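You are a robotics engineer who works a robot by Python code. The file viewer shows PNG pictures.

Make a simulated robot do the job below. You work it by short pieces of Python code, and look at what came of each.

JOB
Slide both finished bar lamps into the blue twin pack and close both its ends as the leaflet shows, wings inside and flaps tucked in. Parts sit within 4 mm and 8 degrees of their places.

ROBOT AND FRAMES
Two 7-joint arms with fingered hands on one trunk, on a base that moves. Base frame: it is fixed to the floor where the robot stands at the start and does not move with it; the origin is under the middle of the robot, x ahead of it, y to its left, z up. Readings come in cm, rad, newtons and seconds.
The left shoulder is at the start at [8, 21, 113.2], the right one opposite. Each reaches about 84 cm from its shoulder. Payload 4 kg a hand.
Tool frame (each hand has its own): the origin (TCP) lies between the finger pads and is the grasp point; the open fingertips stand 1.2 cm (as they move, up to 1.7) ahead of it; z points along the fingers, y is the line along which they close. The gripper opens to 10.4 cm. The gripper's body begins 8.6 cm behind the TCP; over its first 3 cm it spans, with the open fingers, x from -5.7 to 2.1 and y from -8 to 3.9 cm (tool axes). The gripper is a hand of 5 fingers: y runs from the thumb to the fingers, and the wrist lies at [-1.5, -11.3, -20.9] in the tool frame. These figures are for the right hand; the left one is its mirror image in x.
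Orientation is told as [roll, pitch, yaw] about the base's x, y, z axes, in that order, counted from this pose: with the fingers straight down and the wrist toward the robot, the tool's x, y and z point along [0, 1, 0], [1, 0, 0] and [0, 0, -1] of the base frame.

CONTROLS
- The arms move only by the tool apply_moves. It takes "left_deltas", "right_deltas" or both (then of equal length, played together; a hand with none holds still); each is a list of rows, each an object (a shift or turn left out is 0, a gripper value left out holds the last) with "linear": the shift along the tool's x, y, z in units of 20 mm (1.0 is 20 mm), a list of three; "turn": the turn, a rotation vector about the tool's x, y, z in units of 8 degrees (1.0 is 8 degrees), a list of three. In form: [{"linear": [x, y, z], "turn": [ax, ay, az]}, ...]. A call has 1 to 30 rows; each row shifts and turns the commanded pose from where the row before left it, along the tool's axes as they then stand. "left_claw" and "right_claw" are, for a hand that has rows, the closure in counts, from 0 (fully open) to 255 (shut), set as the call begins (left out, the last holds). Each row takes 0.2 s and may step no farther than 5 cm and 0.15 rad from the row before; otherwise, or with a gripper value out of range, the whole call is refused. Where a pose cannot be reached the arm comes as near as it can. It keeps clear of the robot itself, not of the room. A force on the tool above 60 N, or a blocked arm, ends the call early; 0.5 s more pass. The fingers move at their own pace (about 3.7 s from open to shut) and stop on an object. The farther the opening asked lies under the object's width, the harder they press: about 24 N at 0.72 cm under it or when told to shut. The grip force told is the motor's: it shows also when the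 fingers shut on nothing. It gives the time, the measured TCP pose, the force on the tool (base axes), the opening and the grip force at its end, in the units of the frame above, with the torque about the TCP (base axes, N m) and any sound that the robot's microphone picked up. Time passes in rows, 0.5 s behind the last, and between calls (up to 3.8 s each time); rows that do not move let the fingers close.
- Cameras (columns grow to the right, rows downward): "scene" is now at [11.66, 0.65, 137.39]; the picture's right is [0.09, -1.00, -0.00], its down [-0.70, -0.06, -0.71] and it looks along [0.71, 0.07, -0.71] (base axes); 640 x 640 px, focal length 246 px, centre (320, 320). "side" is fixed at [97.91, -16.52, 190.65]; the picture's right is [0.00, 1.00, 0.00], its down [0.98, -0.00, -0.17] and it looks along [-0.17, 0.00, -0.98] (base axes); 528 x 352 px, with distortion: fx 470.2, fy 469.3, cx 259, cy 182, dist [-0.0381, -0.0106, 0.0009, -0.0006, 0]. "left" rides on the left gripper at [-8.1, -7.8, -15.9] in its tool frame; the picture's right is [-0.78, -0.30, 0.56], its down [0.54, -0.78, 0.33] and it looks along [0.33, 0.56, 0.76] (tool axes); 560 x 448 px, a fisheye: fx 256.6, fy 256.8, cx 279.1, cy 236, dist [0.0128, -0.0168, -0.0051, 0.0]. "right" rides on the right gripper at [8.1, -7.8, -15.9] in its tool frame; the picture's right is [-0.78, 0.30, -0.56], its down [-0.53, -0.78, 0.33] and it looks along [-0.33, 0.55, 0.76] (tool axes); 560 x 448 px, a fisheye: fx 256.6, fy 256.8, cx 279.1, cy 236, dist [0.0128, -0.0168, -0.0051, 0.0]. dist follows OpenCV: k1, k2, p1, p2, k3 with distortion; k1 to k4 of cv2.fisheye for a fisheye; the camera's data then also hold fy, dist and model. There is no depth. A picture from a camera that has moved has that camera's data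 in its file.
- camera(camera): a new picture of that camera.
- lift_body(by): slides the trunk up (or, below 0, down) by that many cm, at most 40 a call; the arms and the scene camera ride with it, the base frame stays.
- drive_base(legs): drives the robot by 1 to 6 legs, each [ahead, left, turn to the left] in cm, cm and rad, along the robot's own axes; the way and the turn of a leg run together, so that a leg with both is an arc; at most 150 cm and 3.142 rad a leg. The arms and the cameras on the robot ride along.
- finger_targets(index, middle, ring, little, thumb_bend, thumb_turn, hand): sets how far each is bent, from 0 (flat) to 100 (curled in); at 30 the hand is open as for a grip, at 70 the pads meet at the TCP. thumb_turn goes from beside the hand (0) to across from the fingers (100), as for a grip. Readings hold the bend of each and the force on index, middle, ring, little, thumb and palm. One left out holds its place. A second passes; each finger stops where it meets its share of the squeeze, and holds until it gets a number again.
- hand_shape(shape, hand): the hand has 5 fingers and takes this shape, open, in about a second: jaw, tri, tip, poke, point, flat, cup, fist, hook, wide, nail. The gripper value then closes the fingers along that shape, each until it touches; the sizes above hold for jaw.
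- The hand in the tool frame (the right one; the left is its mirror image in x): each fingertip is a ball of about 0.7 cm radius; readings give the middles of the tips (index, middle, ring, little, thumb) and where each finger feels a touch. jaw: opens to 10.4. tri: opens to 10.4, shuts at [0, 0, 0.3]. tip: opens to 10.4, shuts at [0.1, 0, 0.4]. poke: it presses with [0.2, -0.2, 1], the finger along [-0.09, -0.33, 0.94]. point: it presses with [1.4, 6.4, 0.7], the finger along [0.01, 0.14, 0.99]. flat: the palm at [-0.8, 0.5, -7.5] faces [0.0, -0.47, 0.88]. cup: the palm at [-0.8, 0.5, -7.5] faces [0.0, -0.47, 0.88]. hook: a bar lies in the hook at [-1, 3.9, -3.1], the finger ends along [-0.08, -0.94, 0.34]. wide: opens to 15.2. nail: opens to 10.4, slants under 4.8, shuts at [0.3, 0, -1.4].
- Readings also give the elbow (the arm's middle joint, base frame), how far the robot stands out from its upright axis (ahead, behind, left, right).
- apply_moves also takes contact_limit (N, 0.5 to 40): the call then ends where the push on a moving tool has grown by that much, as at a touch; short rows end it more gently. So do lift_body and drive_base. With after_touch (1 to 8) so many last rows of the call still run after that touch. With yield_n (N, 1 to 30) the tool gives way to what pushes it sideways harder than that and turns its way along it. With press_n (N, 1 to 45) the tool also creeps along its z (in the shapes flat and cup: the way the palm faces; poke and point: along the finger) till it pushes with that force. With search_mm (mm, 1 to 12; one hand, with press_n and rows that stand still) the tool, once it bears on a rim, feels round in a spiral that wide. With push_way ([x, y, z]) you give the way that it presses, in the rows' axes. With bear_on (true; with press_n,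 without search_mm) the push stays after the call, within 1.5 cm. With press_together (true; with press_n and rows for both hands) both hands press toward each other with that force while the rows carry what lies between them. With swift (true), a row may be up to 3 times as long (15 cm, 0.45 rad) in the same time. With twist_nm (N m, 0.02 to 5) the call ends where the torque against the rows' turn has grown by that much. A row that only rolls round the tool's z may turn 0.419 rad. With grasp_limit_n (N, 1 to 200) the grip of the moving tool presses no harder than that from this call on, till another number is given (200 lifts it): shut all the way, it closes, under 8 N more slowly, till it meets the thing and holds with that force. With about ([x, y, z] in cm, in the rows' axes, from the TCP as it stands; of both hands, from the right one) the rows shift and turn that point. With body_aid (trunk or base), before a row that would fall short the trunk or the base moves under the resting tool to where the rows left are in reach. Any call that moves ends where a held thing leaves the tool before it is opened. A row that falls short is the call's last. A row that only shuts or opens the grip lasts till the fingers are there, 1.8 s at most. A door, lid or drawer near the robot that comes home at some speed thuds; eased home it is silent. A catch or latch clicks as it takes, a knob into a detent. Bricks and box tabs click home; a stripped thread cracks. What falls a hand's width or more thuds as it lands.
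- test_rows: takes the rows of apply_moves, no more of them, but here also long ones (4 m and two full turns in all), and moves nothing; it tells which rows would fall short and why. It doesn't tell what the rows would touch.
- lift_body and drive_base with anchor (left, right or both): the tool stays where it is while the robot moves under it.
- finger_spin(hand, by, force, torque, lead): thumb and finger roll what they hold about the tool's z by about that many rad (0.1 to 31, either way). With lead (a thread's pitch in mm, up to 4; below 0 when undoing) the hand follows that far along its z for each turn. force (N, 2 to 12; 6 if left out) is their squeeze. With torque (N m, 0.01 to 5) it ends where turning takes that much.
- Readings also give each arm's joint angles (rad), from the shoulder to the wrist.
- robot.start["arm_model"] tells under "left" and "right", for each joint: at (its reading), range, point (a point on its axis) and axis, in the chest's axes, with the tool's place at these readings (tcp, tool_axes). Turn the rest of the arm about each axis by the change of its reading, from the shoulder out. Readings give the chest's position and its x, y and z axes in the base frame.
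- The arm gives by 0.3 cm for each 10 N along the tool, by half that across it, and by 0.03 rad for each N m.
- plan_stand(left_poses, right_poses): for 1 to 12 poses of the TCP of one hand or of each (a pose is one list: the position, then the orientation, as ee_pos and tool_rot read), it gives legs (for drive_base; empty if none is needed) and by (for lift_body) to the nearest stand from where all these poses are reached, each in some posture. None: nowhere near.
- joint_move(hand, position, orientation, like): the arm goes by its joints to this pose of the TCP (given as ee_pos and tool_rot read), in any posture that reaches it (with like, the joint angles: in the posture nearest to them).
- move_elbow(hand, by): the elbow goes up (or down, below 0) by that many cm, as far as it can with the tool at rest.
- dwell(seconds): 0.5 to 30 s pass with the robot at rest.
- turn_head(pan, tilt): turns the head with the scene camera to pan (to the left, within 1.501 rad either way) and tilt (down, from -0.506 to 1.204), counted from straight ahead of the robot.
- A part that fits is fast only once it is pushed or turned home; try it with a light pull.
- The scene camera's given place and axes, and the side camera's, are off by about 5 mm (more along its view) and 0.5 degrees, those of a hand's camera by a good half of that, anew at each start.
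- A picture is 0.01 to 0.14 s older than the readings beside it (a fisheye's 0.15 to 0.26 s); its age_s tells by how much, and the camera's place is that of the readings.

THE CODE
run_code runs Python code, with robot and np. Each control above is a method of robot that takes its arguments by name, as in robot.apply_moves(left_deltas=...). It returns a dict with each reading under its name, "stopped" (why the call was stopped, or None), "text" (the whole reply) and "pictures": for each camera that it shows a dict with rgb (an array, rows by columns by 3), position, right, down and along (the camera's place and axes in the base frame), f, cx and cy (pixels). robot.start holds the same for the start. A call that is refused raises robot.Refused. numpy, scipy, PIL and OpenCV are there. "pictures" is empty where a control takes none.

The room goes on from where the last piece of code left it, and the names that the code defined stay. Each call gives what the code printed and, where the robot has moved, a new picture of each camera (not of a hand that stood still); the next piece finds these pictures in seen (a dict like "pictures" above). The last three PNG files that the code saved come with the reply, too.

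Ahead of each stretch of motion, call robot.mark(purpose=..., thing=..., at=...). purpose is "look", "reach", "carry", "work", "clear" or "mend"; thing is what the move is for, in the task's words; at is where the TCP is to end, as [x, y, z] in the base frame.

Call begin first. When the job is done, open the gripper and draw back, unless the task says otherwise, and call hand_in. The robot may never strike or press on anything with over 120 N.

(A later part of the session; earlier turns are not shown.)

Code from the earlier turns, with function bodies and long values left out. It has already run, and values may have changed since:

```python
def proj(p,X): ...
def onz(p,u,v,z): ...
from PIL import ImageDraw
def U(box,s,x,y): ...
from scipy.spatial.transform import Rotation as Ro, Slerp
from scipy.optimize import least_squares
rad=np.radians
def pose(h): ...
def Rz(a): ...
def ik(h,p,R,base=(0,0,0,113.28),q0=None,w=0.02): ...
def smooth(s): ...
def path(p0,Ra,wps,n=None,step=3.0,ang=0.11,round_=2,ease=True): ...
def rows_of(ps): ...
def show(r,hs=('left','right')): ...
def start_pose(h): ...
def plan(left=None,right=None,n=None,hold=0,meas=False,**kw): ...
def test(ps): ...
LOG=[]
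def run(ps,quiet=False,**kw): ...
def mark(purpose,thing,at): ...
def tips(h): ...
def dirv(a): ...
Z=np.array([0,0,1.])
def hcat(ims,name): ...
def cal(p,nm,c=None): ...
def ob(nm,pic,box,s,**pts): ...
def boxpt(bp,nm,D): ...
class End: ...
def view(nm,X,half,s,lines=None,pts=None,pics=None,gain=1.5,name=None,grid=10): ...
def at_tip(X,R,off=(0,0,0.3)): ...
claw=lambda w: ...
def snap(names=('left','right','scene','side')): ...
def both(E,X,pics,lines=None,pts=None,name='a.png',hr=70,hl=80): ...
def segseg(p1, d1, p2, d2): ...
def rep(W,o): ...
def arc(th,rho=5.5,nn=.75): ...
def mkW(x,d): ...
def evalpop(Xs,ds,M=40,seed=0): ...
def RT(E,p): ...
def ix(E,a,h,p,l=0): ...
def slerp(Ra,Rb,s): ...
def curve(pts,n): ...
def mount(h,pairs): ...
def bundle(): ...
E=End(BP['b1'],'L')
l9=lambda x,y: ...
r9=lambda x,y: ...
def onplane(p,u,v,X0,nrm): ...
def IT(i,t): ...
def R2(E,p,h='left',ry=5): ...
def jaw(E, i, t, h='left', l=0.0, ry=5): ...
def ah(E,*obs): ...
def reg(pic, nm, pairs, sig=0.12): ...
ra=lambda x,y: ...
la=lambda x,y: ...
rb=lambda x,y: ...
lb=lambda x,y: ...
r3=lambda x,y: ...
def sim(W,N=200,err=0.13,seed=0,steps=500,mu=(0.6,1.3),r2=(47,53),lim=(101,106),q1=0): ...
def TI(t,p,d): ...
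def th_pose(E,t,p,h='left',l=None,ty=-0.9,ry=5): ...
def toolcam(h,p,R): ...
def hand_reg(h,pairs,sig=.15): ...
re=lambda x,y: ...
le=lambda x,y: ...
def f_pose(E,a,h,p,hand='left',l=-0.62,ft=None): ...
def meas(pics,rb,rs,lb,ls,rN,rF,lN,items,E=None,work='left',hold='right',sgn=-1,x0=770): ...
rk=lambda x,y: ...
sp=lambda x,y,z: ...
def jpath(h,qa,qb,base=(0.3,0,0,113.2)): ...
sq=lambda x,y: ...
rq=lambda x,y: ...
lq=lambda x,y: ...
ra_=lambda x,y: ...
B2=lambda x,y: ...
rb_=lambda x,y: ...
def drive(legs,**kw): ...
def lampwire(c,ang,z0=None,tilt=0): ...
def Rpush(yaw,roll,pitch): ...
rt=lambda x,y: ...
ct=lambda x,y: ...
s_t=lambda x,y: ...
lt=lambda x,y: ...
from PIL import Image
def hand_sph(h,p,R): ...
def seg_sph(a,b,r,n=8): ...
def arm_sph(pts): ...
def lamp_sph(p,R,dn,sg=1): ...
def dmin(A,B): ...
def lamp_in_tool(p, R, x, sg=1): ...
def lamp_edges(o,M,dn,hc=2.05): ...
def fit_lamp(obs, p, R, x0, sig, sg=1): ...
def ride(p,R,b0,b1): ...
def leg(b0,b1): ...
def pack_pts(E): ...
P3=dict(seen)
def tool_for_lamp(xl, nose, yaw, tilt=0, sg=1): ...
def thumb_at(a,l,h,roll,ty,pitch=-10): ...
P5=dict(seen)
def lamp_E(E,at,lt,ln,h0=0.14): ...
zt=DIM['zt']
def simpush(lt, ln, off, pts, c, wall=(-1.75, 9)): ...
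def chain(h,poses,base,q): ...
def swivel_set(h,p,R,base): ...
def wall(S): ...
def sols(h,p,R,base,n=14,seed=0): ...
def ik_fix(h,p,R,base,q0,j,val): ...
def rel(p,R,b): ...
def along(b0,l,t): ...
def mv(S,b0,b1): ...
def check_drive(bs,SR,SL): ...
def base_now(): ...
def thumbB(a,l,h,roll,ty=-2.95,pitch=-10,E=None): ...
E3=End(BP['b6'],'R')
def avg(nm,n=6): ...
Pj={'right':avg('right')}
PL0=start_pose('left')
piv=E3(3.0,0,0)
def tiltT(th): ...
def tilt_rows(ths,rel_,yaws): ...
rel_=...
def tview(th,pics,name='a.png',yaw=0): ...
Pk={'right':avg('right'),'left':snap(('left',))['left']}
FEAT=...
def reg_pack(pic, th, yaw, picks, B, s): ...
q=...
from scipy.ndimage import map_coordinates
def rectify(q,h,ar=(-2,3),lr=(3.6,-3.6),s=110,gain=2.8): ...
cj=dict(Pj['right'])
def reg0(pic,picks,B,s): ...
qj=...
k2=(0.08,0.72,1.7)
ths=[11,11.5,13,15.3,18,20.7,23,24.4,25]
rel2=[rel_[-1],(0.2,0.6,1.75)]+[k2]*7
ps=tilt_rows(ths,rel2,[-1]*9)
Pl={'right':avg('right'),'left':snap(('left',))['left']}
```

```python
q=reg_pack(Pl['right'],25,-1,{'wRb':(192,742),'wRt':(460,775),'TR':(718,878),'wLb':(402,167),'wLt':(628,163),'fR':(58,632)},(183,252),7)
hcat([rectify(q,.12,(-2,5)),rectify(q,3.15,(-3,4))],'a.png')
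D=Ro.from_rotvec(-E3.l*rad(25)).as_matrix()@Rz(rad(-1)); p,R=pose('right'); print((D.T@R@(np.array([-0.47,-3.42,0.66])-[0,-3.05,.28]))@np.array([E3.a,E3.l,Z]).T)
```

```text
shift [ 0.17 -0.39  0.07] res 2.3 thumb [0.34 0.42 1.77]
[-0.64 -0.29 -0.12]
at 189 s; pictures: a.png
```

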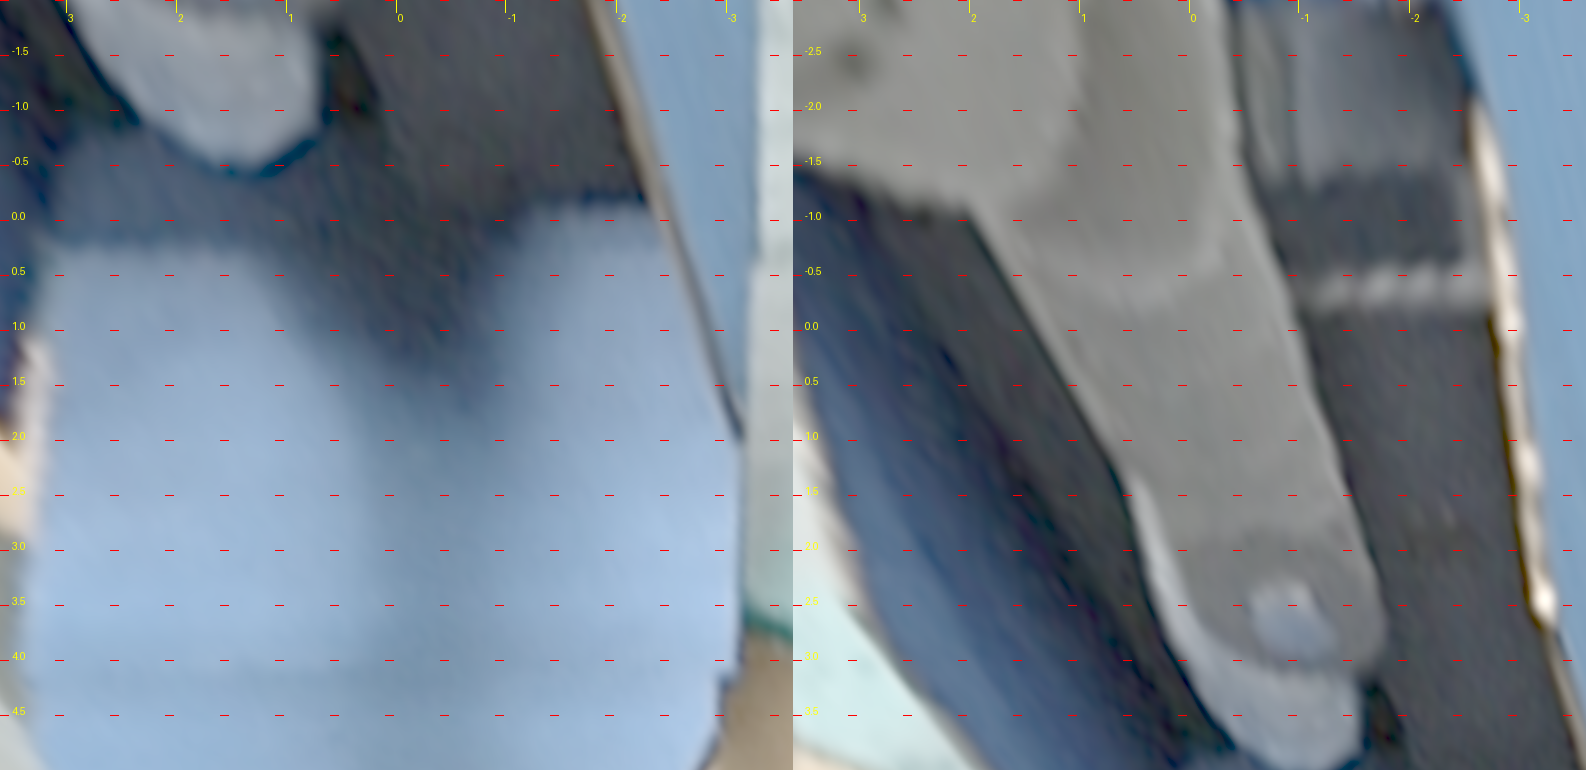

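```python
ths=[25,24,22,19,15.5,12,9,6.3,4,2.2,1,0.3,0]
rel3=[k2]*6+[(0.35,0.72,1.7),(0.85,0.7,1.7),(1.2,0.55,1.7),(1.3,0.25,1.7),(1.3,-0.05,1.7),(1.25,-0.2,1.7),(1.2,-0.2,1.7)]
pit=[-10]*7+[-9,-8,-6,-4.5,-3.5,-3]
ps={'left':[tiltT(t)(PL0[0],Rz(rad(-1))@PL0[1]) for t in ths],'right':[tiltT(t)(*thumbB(*k,-32,-3.05,pitch=pi_,E=E3)) for t,k,pi_ in zip(ths,rel3,pit)]}
r=test(ps)
if r['text'].startswith('every row'):
    mark('mend','blue twin pack',ps['left'][-1][0])
    run(ps)
    Pm={'right':avg('right'),'left':snap(('left',))['left']}; tview(0,Pm)
```

```text
n 12 every row is in reach
left fingertips at the last pose, as now bent (base frame): [[68.5, -7.5, 77.2], [69.8, -6.3, 77.2], [70.7, -5.1, 77.6], [71.8, -3.9, 78.8], [63.7, -1.7, 77.3]]
right fingertips at the last pose, as now bent (base frame): [[50.6, -13.0, 76.5], [51.6, -11.9, 77.4], [52.3, -11.0, 78.6], [52.6, -10.4, 80.4], [55.2, -16.4, 76.6]]
left err [-0.11  0.04  0.06] [-0.04 -0.12 -0.05]
right err [-0.07 -0.05  0.12] [ 0.23 -0.16  0.01]
t 191.9 stopped: None
left pos [66.42, -4.64, 77.6] rot [  0.1  -0.1 -46. ] F [0.1, -0.3, -1.4] T [0.0, 0.01, -0.01] w 5.78 gf 9.7 ff [5.0, 1.9, 2.0, 1.3, 10.4, 0.0] q [-0.44, 0.808, 0.672, 1.096, 0.059, -1.381, -0.976] elb [30.87, -1.25, 91.55]
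right pos [52.88, -14.71, 77.13] rot [-32.3  -2.6 139.1] F [-0.2, -0.3, 0.1] T [0.0, 0.02, -0.01] w 4.26 gf 0.2 ff [0.0, 0.0, 0.1, 0.2, 0.0, 0.0] q [0.625, 1.002, -1.487, 1.262, 1.854, -1.208, -2.166] elb [32.76, -49.58, 96.86]
  | left_touch: [[-0.61, 2.89, 0.41], [1.05, 2.8, 0.37], [2.72, 2.66, 0.03], [4.27, 2.68, -1.31], [0.02, -3.6, 0.24]]
  | left joints allow a turn about the tool's z of: [0.873, -2.269]
  | right joints allow a turn about the tool's z of: [4.363, -3.316]
  | robot x, y, heading: [4.7, -12.62, 0.012]
  | chest position: [5.18, -12.66, 113.21]
frame diff 1.4861686862244898
right box (195, 248, 331, 392) s 7
left box (402, 99, 522, 209) s 7
at 192 s; pictures: scene, right, left, side, a.png
```

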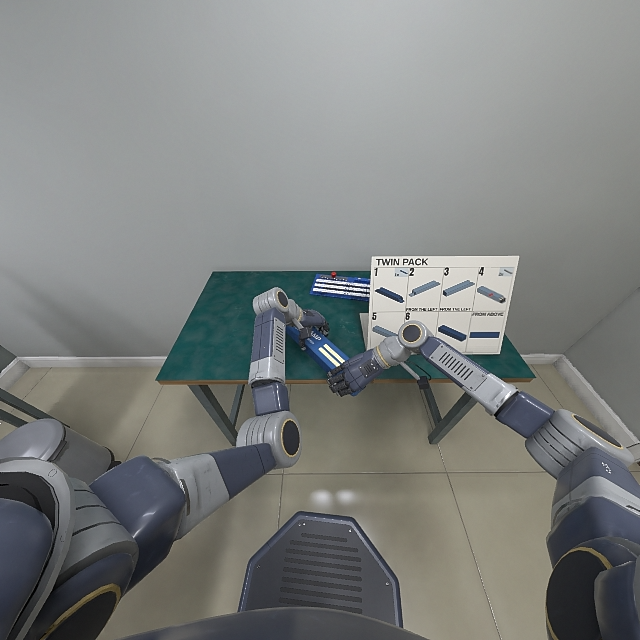

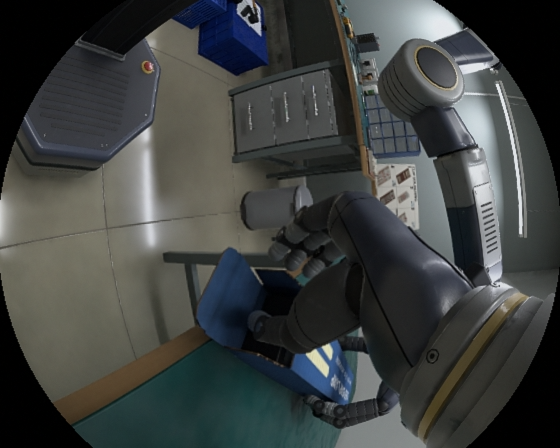

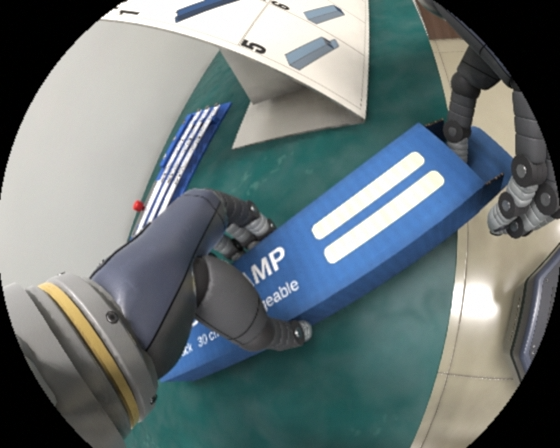

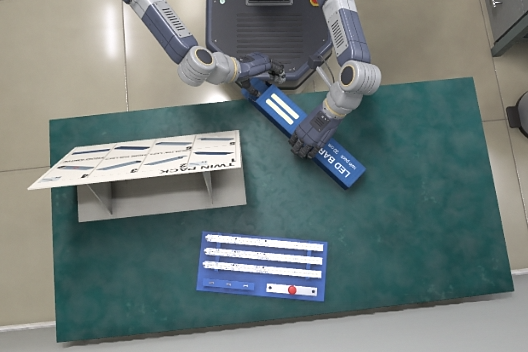

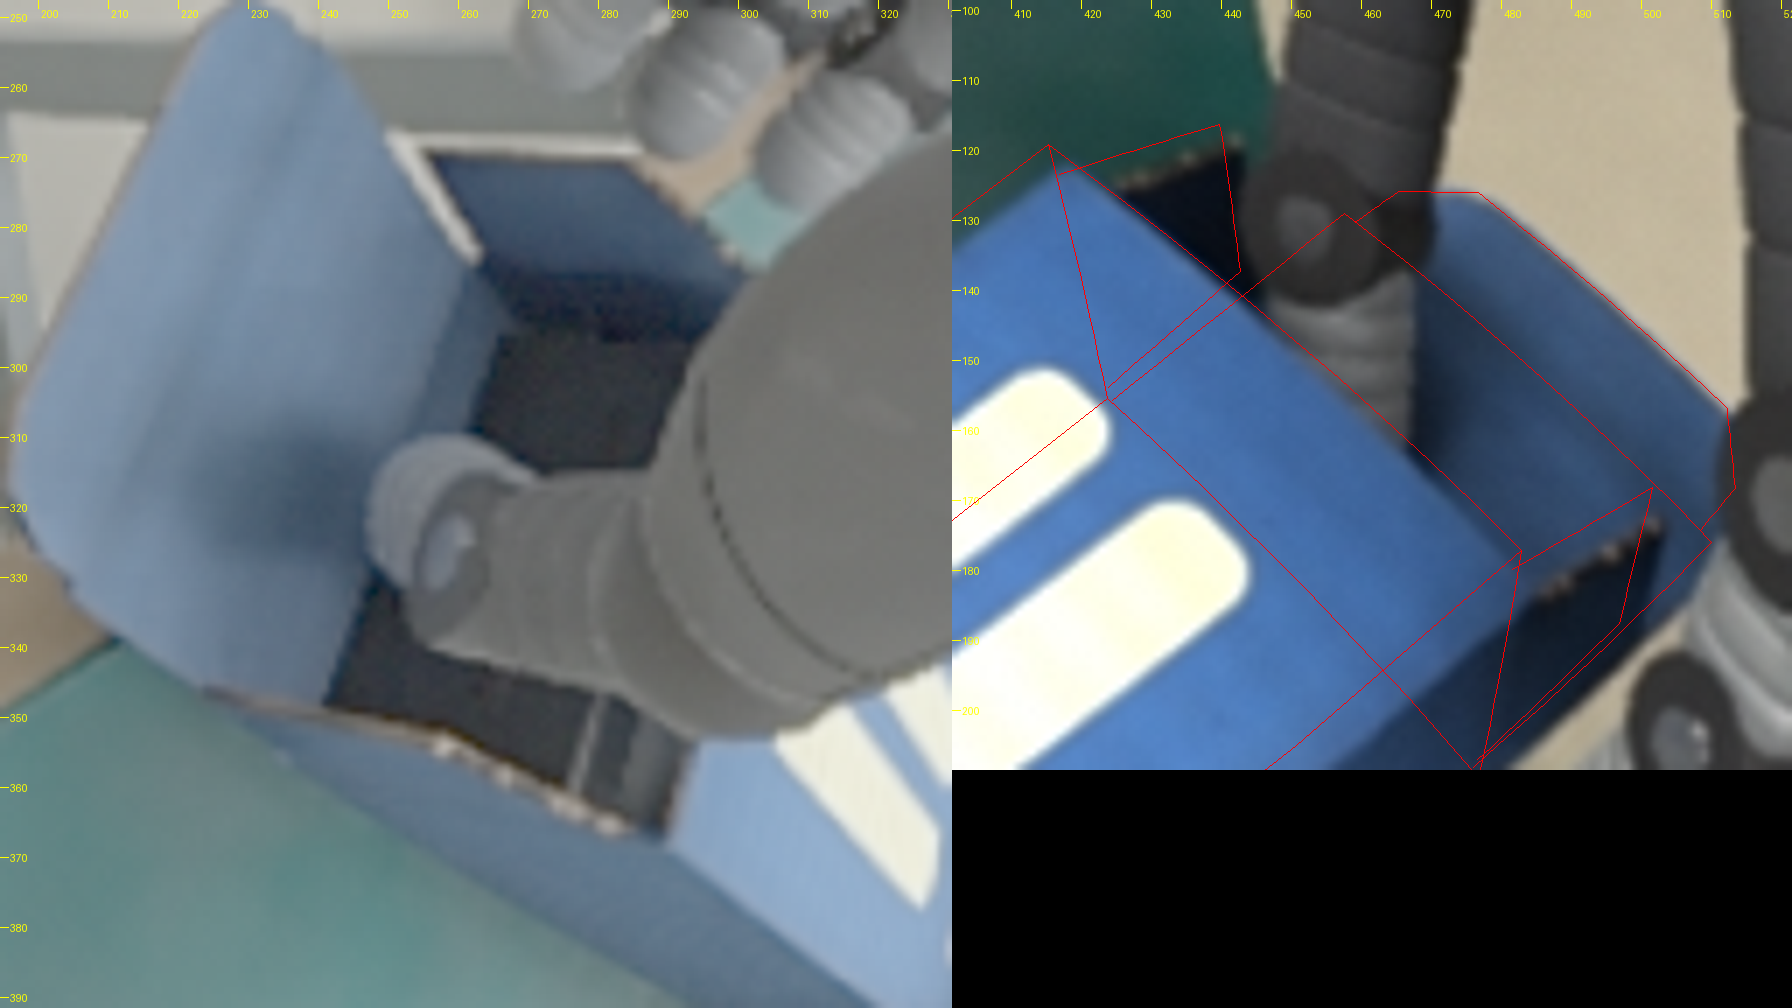

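```python
q=reg_pack(Pm['right'],0,-1,{'wRb':(200,690),'wRt':(447,745),'TR':(670,845),'wLb':(418,147),'wLt':(635,162),'fR':(68,597),'fL':(322,42)},(195,248),7)
hcat([rectify(q,.12,(-2,5)),rectify(q,3.15,(-3,4))],'a.png')
```

```text
shift [-0.09 -0.56  0.07] res 1.3 thumb [ 1.2  -0.71  1.89]
at 192 s; pictures: a.png
```

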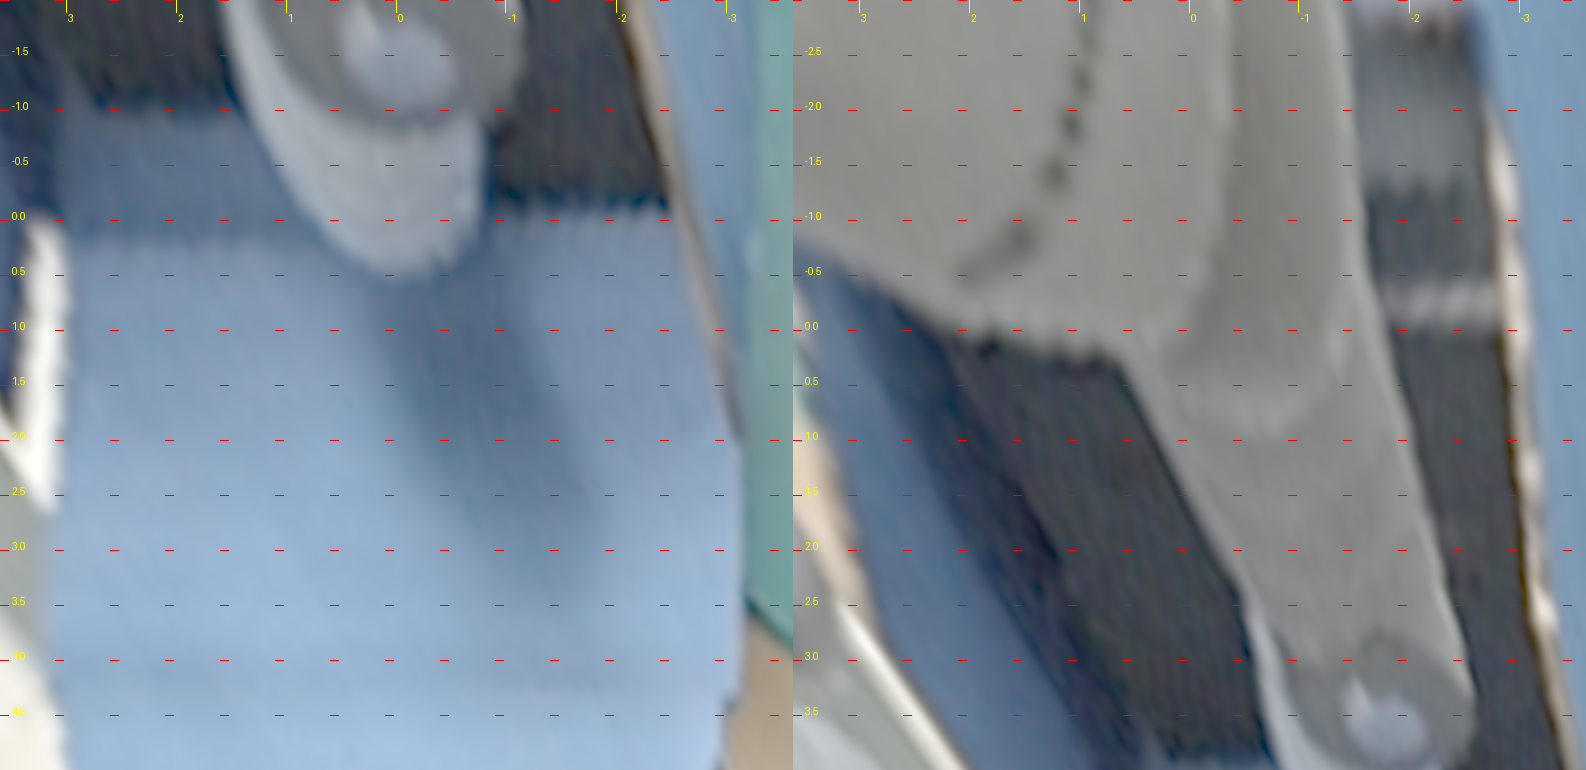

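```python
k3=(0.55,0.78,1.7)
ths=[0,1,3,6,9.5,13,16.5,20,23,25,26]
rel4=[(1.2,-0.2,1.7),(1.2,0.15,1.7),(1.1,0.55,1.7),(0.8,0.78,1.7)]+[k3]*7
pit=[-3,-5,-7.5,-9.5]+[-10]*7
ps={'left':[tiltT(t)(PL0[0],Rz(rad(-1))@PL0[1]) for t in ths],'right':[tiltT(t)(*thumbB(*k,-32,-3.05,pitch=pi_,E=E3)) for t,k,pi_ in zip(ths,rel4,pit)]}
r=test(ps)
if r['text'].startswith('every row'):
    mark('mend','second bar lamp, to the pack middle',ps['left'][-1][0])
    run(ps)
    Pn={'right':avg('right'),'left':snap(('left',))['left']}; tview(26,Pn)
```

```text
n 10 every row is in reach
left fingertips at the last pose, as now bent (base frame): [[66.6, -9.5, 84.6], [67.7, -8.5, 85.3], [68.6, -7.5, 86.4], [69.1, -7.0, 88.2], [61.7, -3.8, 85.1]]
right fingertips at the last pose, as now bent (base frame): [[49.4, -13.0, 77.5], [50.0, -12.3, 78.9], [50.3, -11.9, 80.6], [50.2, -12.1, 82.5], [54.2, -16.0, 77.5]]
left err [0.13 0.01 0.04] [ 0.12 -0.04  0.  ]
right err [-0.02 -0.11 -0.06] [ 0.23  0.04 -0.03]
t 194.3 stopped: None
left pos [64.65, -6.86, 85.25] rot [ 26.1   1.5 -45.6] F [0.6, -0.1, -2.8] T [-0.05, 0.02, 0.02] w 5.75 gf 10.6 ff [5.4, 2.2, 2.1, 0.2, 9.7, 0.1] q [-0.674, 0.688, 0.499, 1.487, -0.237, -1.342, -0.853] elb [25.95, -3.22, 88.57]
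right pos [51.73, -14.74, 77.91] rot [-58.6  -5.4 146. ] F [-0.6, -0.1, 0.0] T [0.02, 0.0, -0.01] w 4.26 gf 0.0 ff [0.1, 0.0, 0.0, 0.0, 0.7, 0.0] q [0.824, 0.754, -1.408, 1.267, 1.97, -1.272, -2.724] elb [25.67, -49.74, 91.23]
  | left_touch: [[-0.61, 2.91, 0.43], [1.09, 2.81, 0.34], [2.74, 2.84, 0.03], -, [-0.04, -3.59, 0.38]]
  | right_touch: [-, -, -, -, [-0.54, -3.42, 0.38]]
  | left joints allow a turn about the tool's z of: [1.92, -2.618]
  | right joints allow a turn about the tool's z of: [2.269, -3.665]
  | robot x, y, heading: [4.7, -12.62, 0.012]
  | chest position: [5.07, -12.84, 113.19]
frame diff 9.533656196853741
right box (186, 256, 322, 400) s 7
left box (404, 100, 524, 210) s 7
at 194 s; pictures: scene, right, left, side, a.png
```

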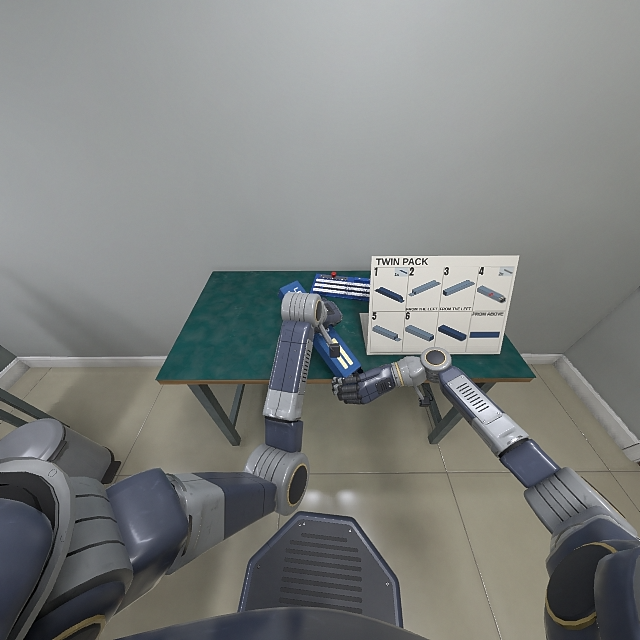

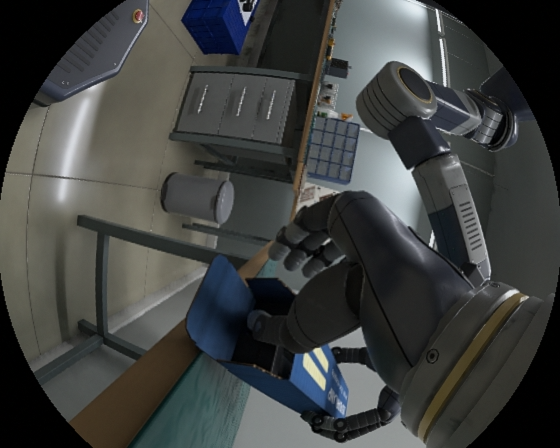

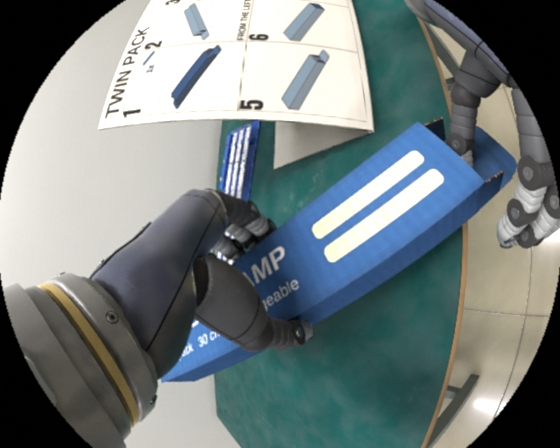

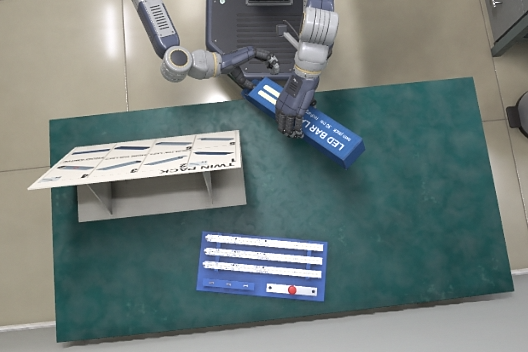

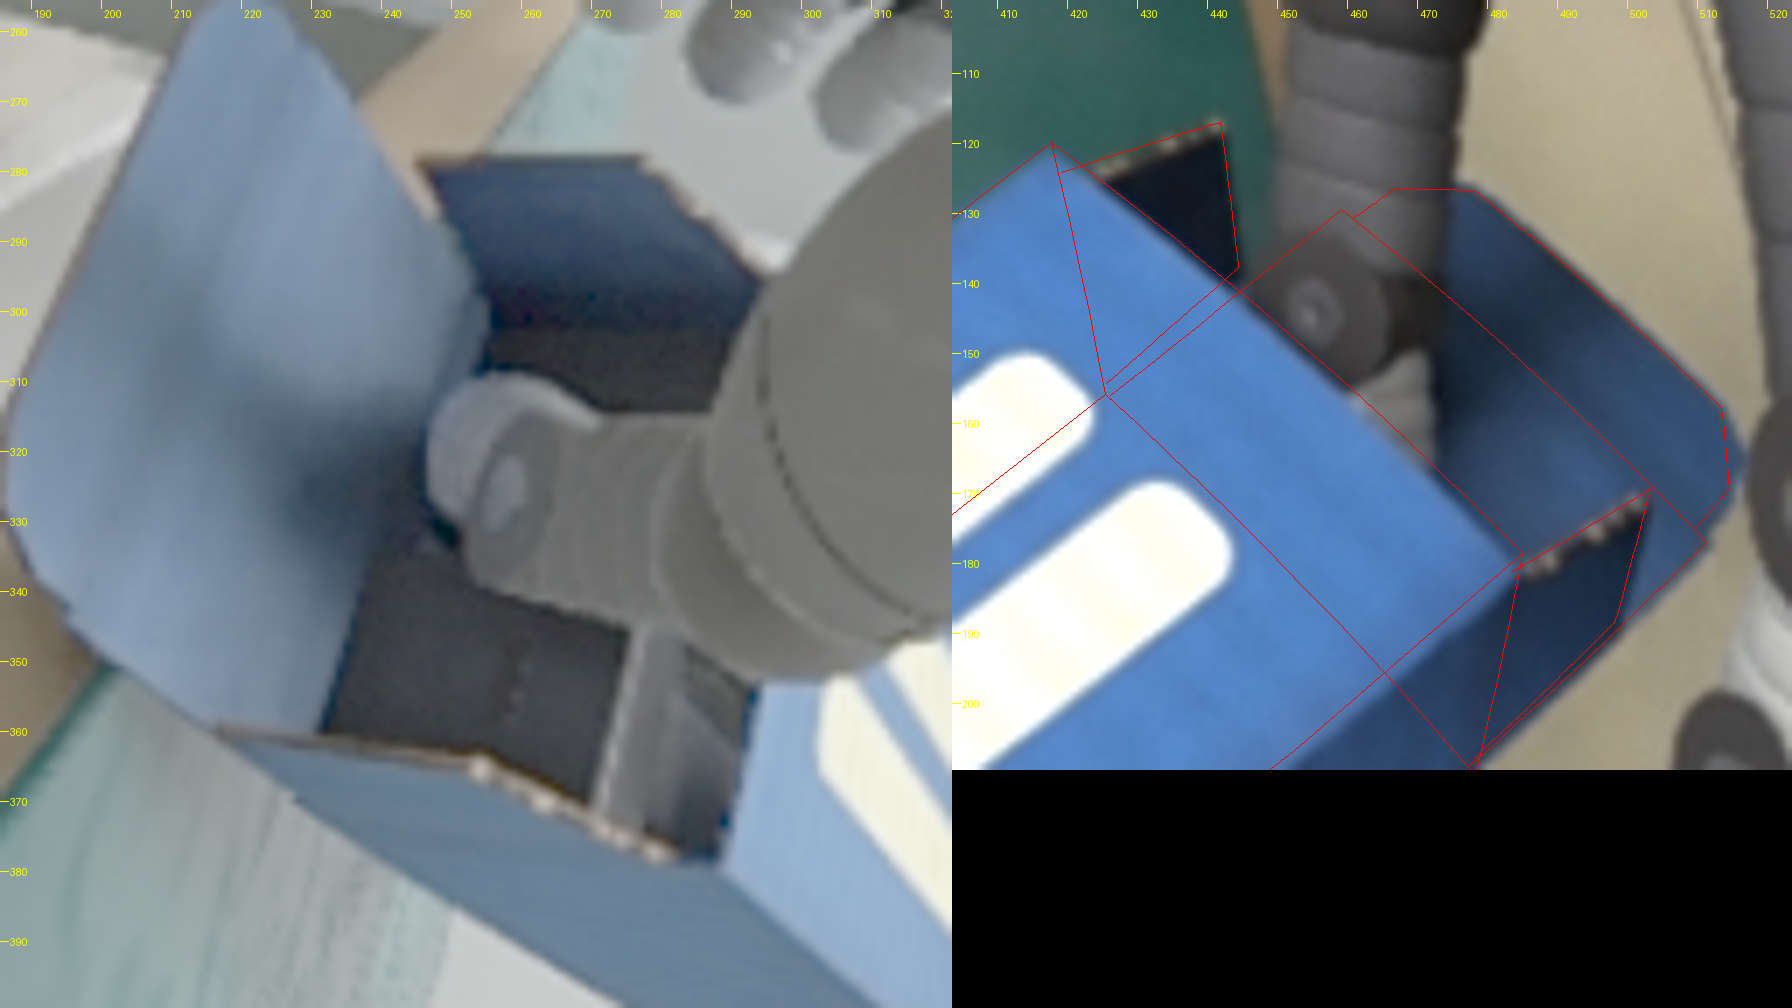

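```python
q=reg_pack(Pn['right'],26,-1,{'wRb':(208,733),'wRt':(479,768),'TR':(722,870),'wLb':(413,160),'wLt':(645,160),'fR':(62,622),'fL':(303,33)},(186,256),7)
hcat([rectify(q,.12,(-2,5)),rectify(q,3.15,(-3,4))],'a.png')
```

```text
shift [-0.31 -0.3  -0.24] res 1.4 thumb [0.37 0.46 1.45]
at 194 s; pictures: a.png
```

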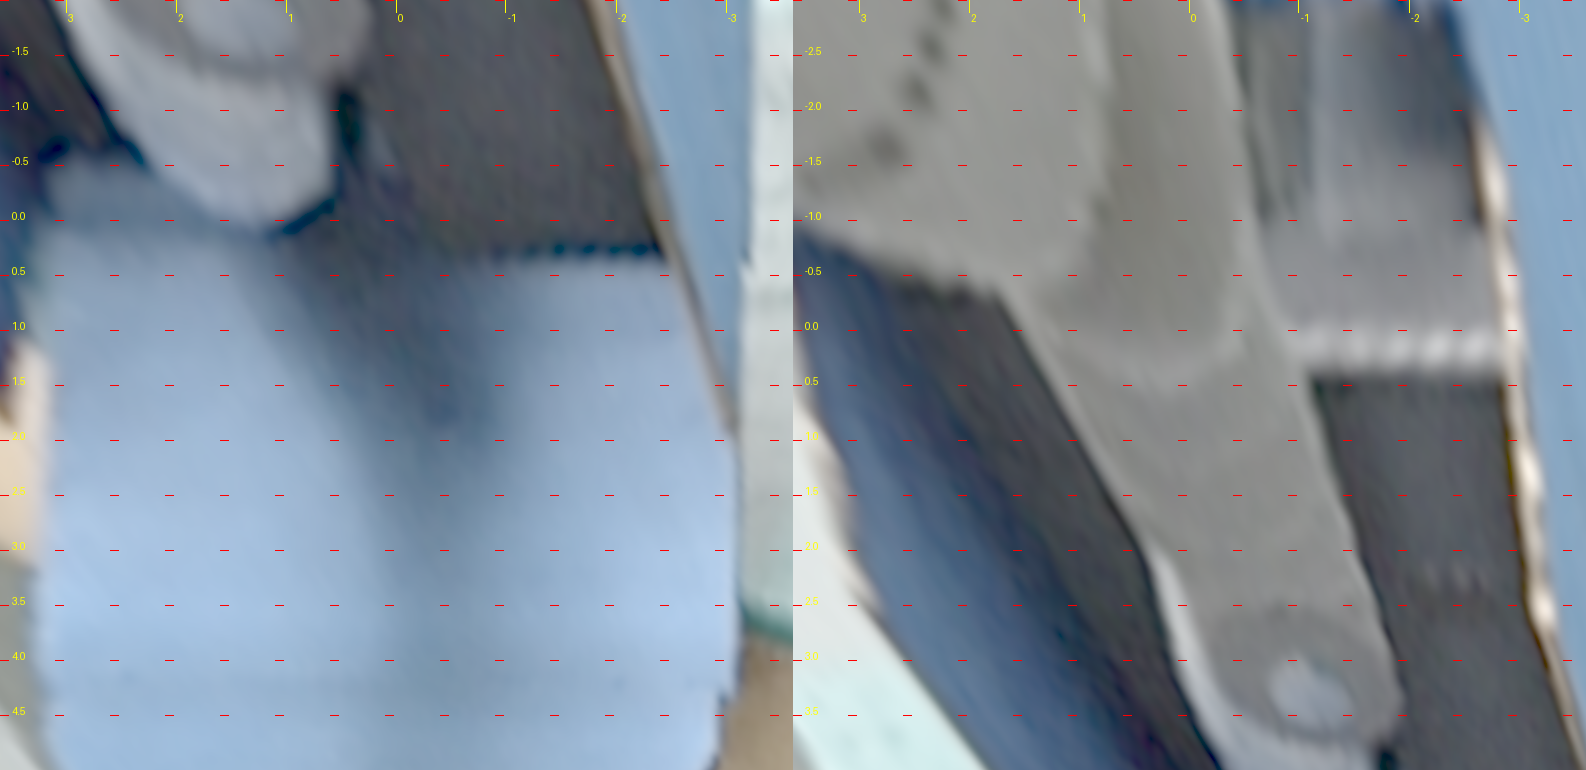

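```python
ths=[26,25,23,20,16.5,13,9.8,7,4.5,2.6,1.2,0.4,0,0,0,0,0]
rel5=[k3,(0.6,0.78,1.7)]+[(0.65,0.78,1.7)]*4+[(0.8,0.78,1.7),(1.3,0.75,1.7),(1.7,0.55,1.7),(1.8,0.25,1.7),(1.8,-0.05,1.7),(1.7,-0.2,1.7),(1.5,-0.25,1.7),(1.2,-0.25,1.7),(0.9,-0.18,1.7),(0.62,-0.1,1.7),(0.45,-0.05,1.7)]
pit=[-10]*7+[-9,-8,-6,-4.5,-3.5]+[-3]*5
ps={'left':[tiltT(t)(PL0[0],Rz(rad(-1))@PL0[1]) for t in ths],'right':[tiltT(t)(*thumbB(*k,-32,-3.05,pitch=pi_,E=E3)) for t,k,pi_ in zip(ths,rel5,pit)]}
r=test(ps)
if r['text'].startswith('every row'):
    mark('mend','blue twin pack and first bar lamp',ps['right'][-1][0])
    run(ps)
    Po={'right':avg('right'),'left':snap(('left',))['left']}; tview(0,Po)
```

```text
n 16 every row is in reach
left fingertips at the last pose, as now bent (base frame): [[68.5, -7.5, 77.2], [69.7, -6.4, 77.2], [70.8, -5.2, 77.6], [71.8, -4.1, 78.8], [63.6, -1.8, 77.3]]
right fingertips at the last pose, as now bent (base frame): [[51.0, -12.3, 76.5], [51.9, -11.3, 77.4], [52.7, -10.3, 78.6], [53.0, -9.8, 80.4], [55.6, -15.7, 76.6]]
left err [ 0.01 -0.02  0.16] [ 0.03 -0.37 -0.11]
right err [-0.04  0.07  0.1 ] [-0.06 -0.06  0.02]
t 197.9 stopped: None
left pos [66.54, -4.7, 77.7] rot [  0.3  -0.2 -46. ] F [-0.2, 0.5, -1.6] T [0.01, 0.01, -0.05] w 5.93 gf 10.1 ff [5.3, 2.2, 2.3, 0.3, 9.5, 0.0] q [-0.438, 0.805, 0.663, 1.098, 0.061, -1.379, -0.972] elb [30.5, -0.99, 91.4]
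right pos [53.31, -13.93, 77.11] rot [-32.   -2.5 139.1] F [0.3, -0.2, -1.0] T [0.0, 0.01, 0.02] w 4.26 gf 0.1 ff [0.0, 0.1, 0.0, 0.1, 0.4, 0.1] q [0.592, 1.005, -1.468, 1.241, 1.848, -1.213, -2.152] elb [33.17, -49.15, 96.97]
  | left_touch: [[-0.6, 2.91, 0.37], [1.06, 2.7, 0.39], [2.76, 2.77, 0.14], -, [-0.01, -3.58, 0.32]]
  | right_touch: [-, -, -, -, [-0.49, -3.13, 1.2]]
  | left joints allow a turn about the tool's z of: [0.873, -2.269]
  | right joints allow a turn about the tool's z of: [1.396, -3.316]
  | robot x, y, heading: [4.7, -12.62, 0.012]
  | chest position: [5.15, -12.7, 113.21]
frame diff 2.4642392113095237
right box (187, 247, 323, 391) s 7
left box (402, 97, 522, 207) s 7
at 198 s; pictures: scene, right, left, side, a.png
```

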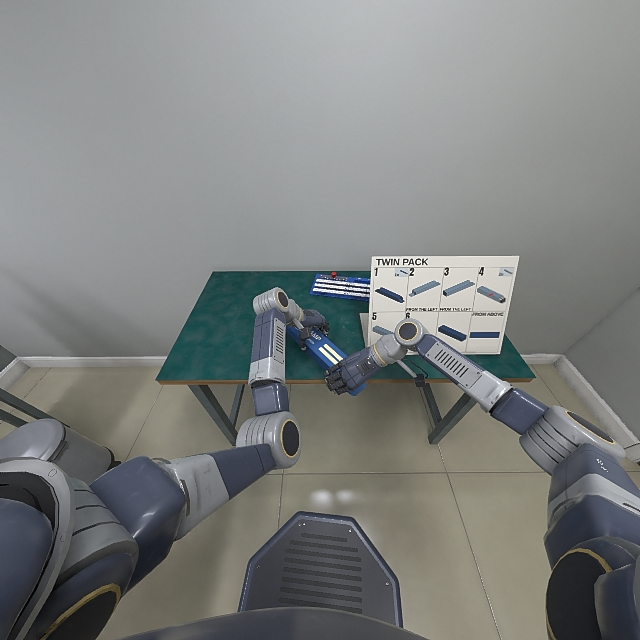

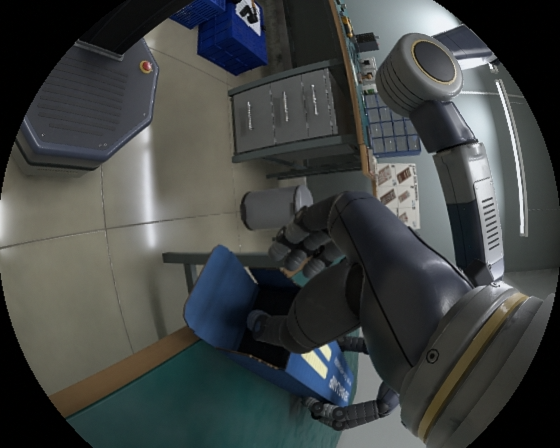

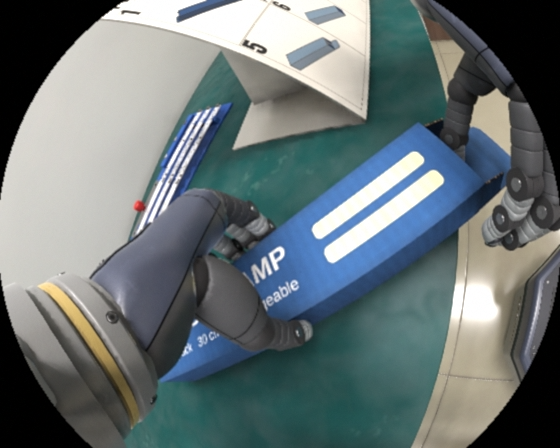

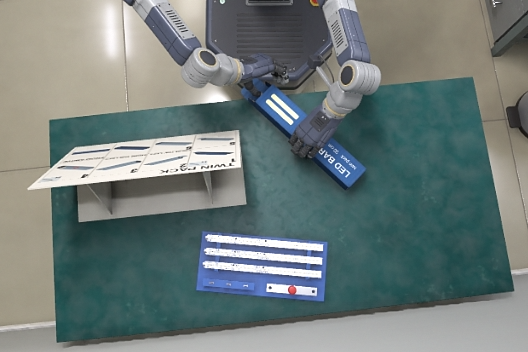

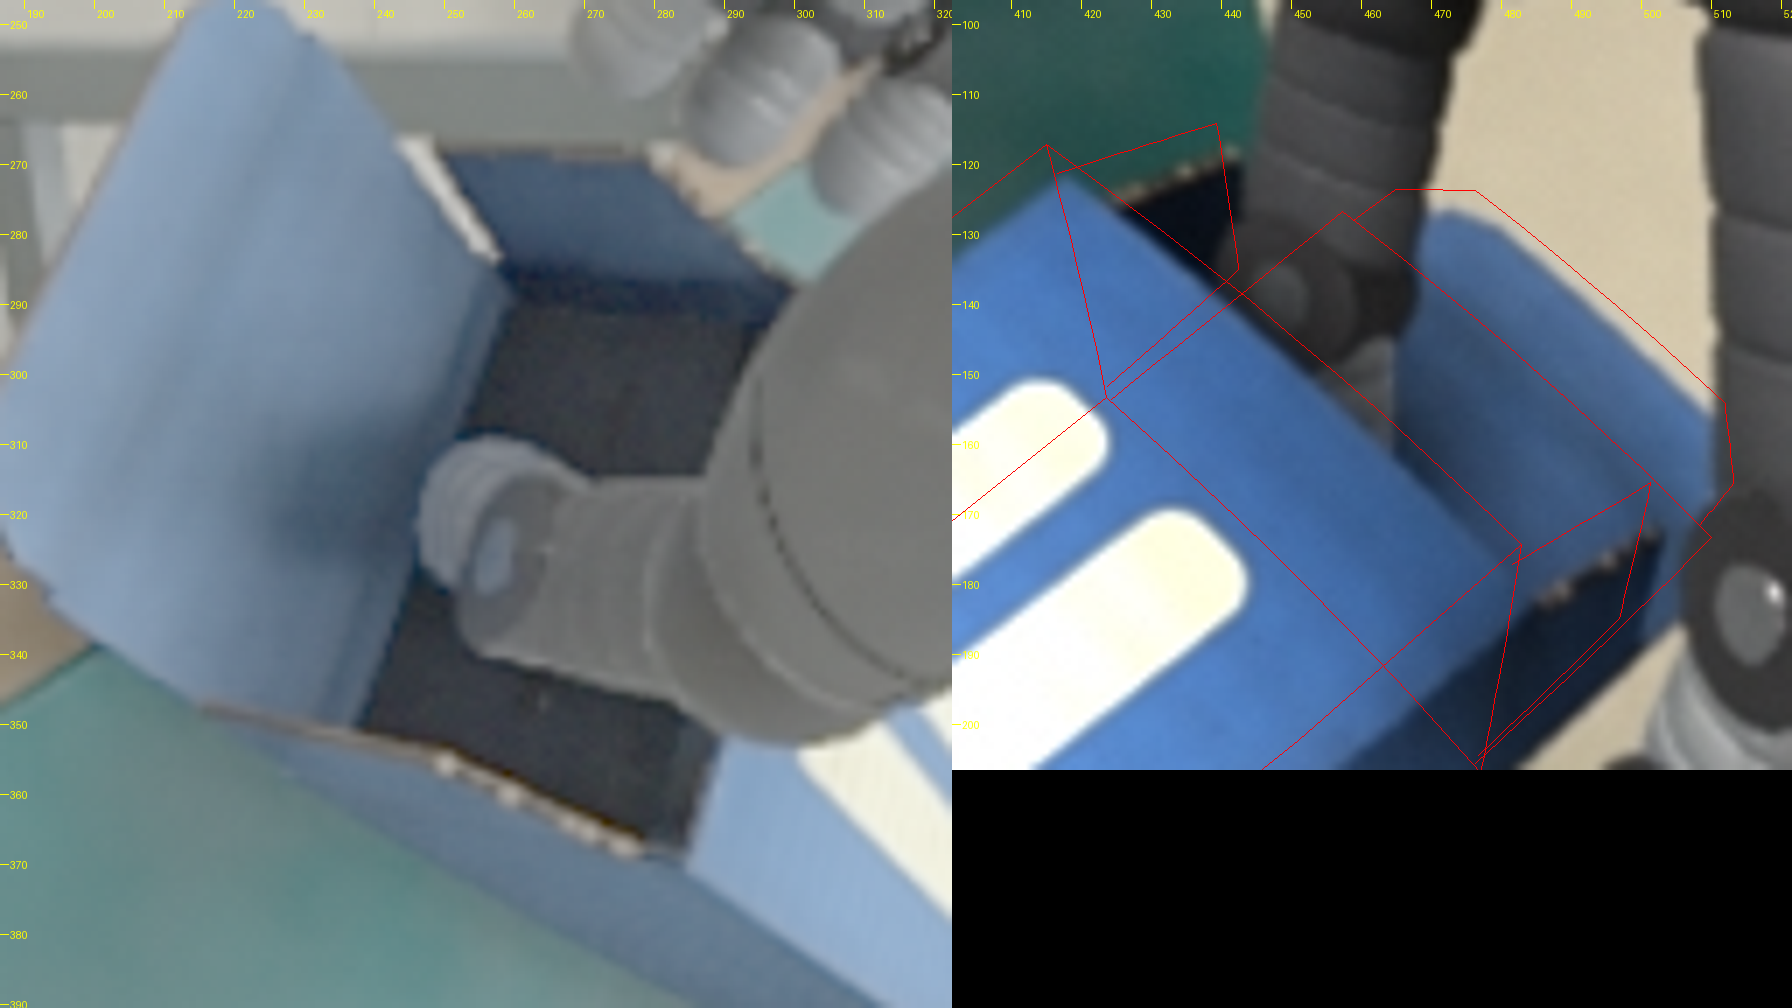

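```python
q=reg_pack(Po['right'],0,-1,{'wRb':(192,708),'wRt':(445,762),'TR':(690,872),'wLb':(432,143),'wLt':(648,157),'fR':(43,604),'fL':(318,35)},(187,247),7)
hcat([rectify(q,.12,(-2,5)),view('side',E3(-12,0,2),75,5,lines=E3.wire())],'a.png')
hcat([view('right',E(2,0,3),(110,100),4,pics=S,gain=1.8) for S in (P3,P5)],'b.png')
hcat([view('scene',E(4,0,4),(45,45),8,pics=P3,gain=1.8),view('side',E(4,0,4),(45,45),8,pics=P3,gain=1.8)],'c.png')
print(LOG[5]['left_fingertips'])
```

```text
shift [-0.15 -0.42 -0.04] res 1.2 thumb [ 0.27 -0.35  1.76]
side box (222, 52, 372, 202) s 5
right box (-153, 160, 67, 360) s 4
right box (-136, 216, 84, 416) s 4
scene box (212, 371, 302, 461) s 8
side box (354, 25, 444, 115) s 8
[[-0.06, 1.65, 0.35], [0.92, -0.39, -5.08], [2.51, -0.61, -5.9], [3.6, -0.78, -6.44], [0.01, -1.7, 0.29]]
at 198 s; pictures: a.png, b.png, c.png
```

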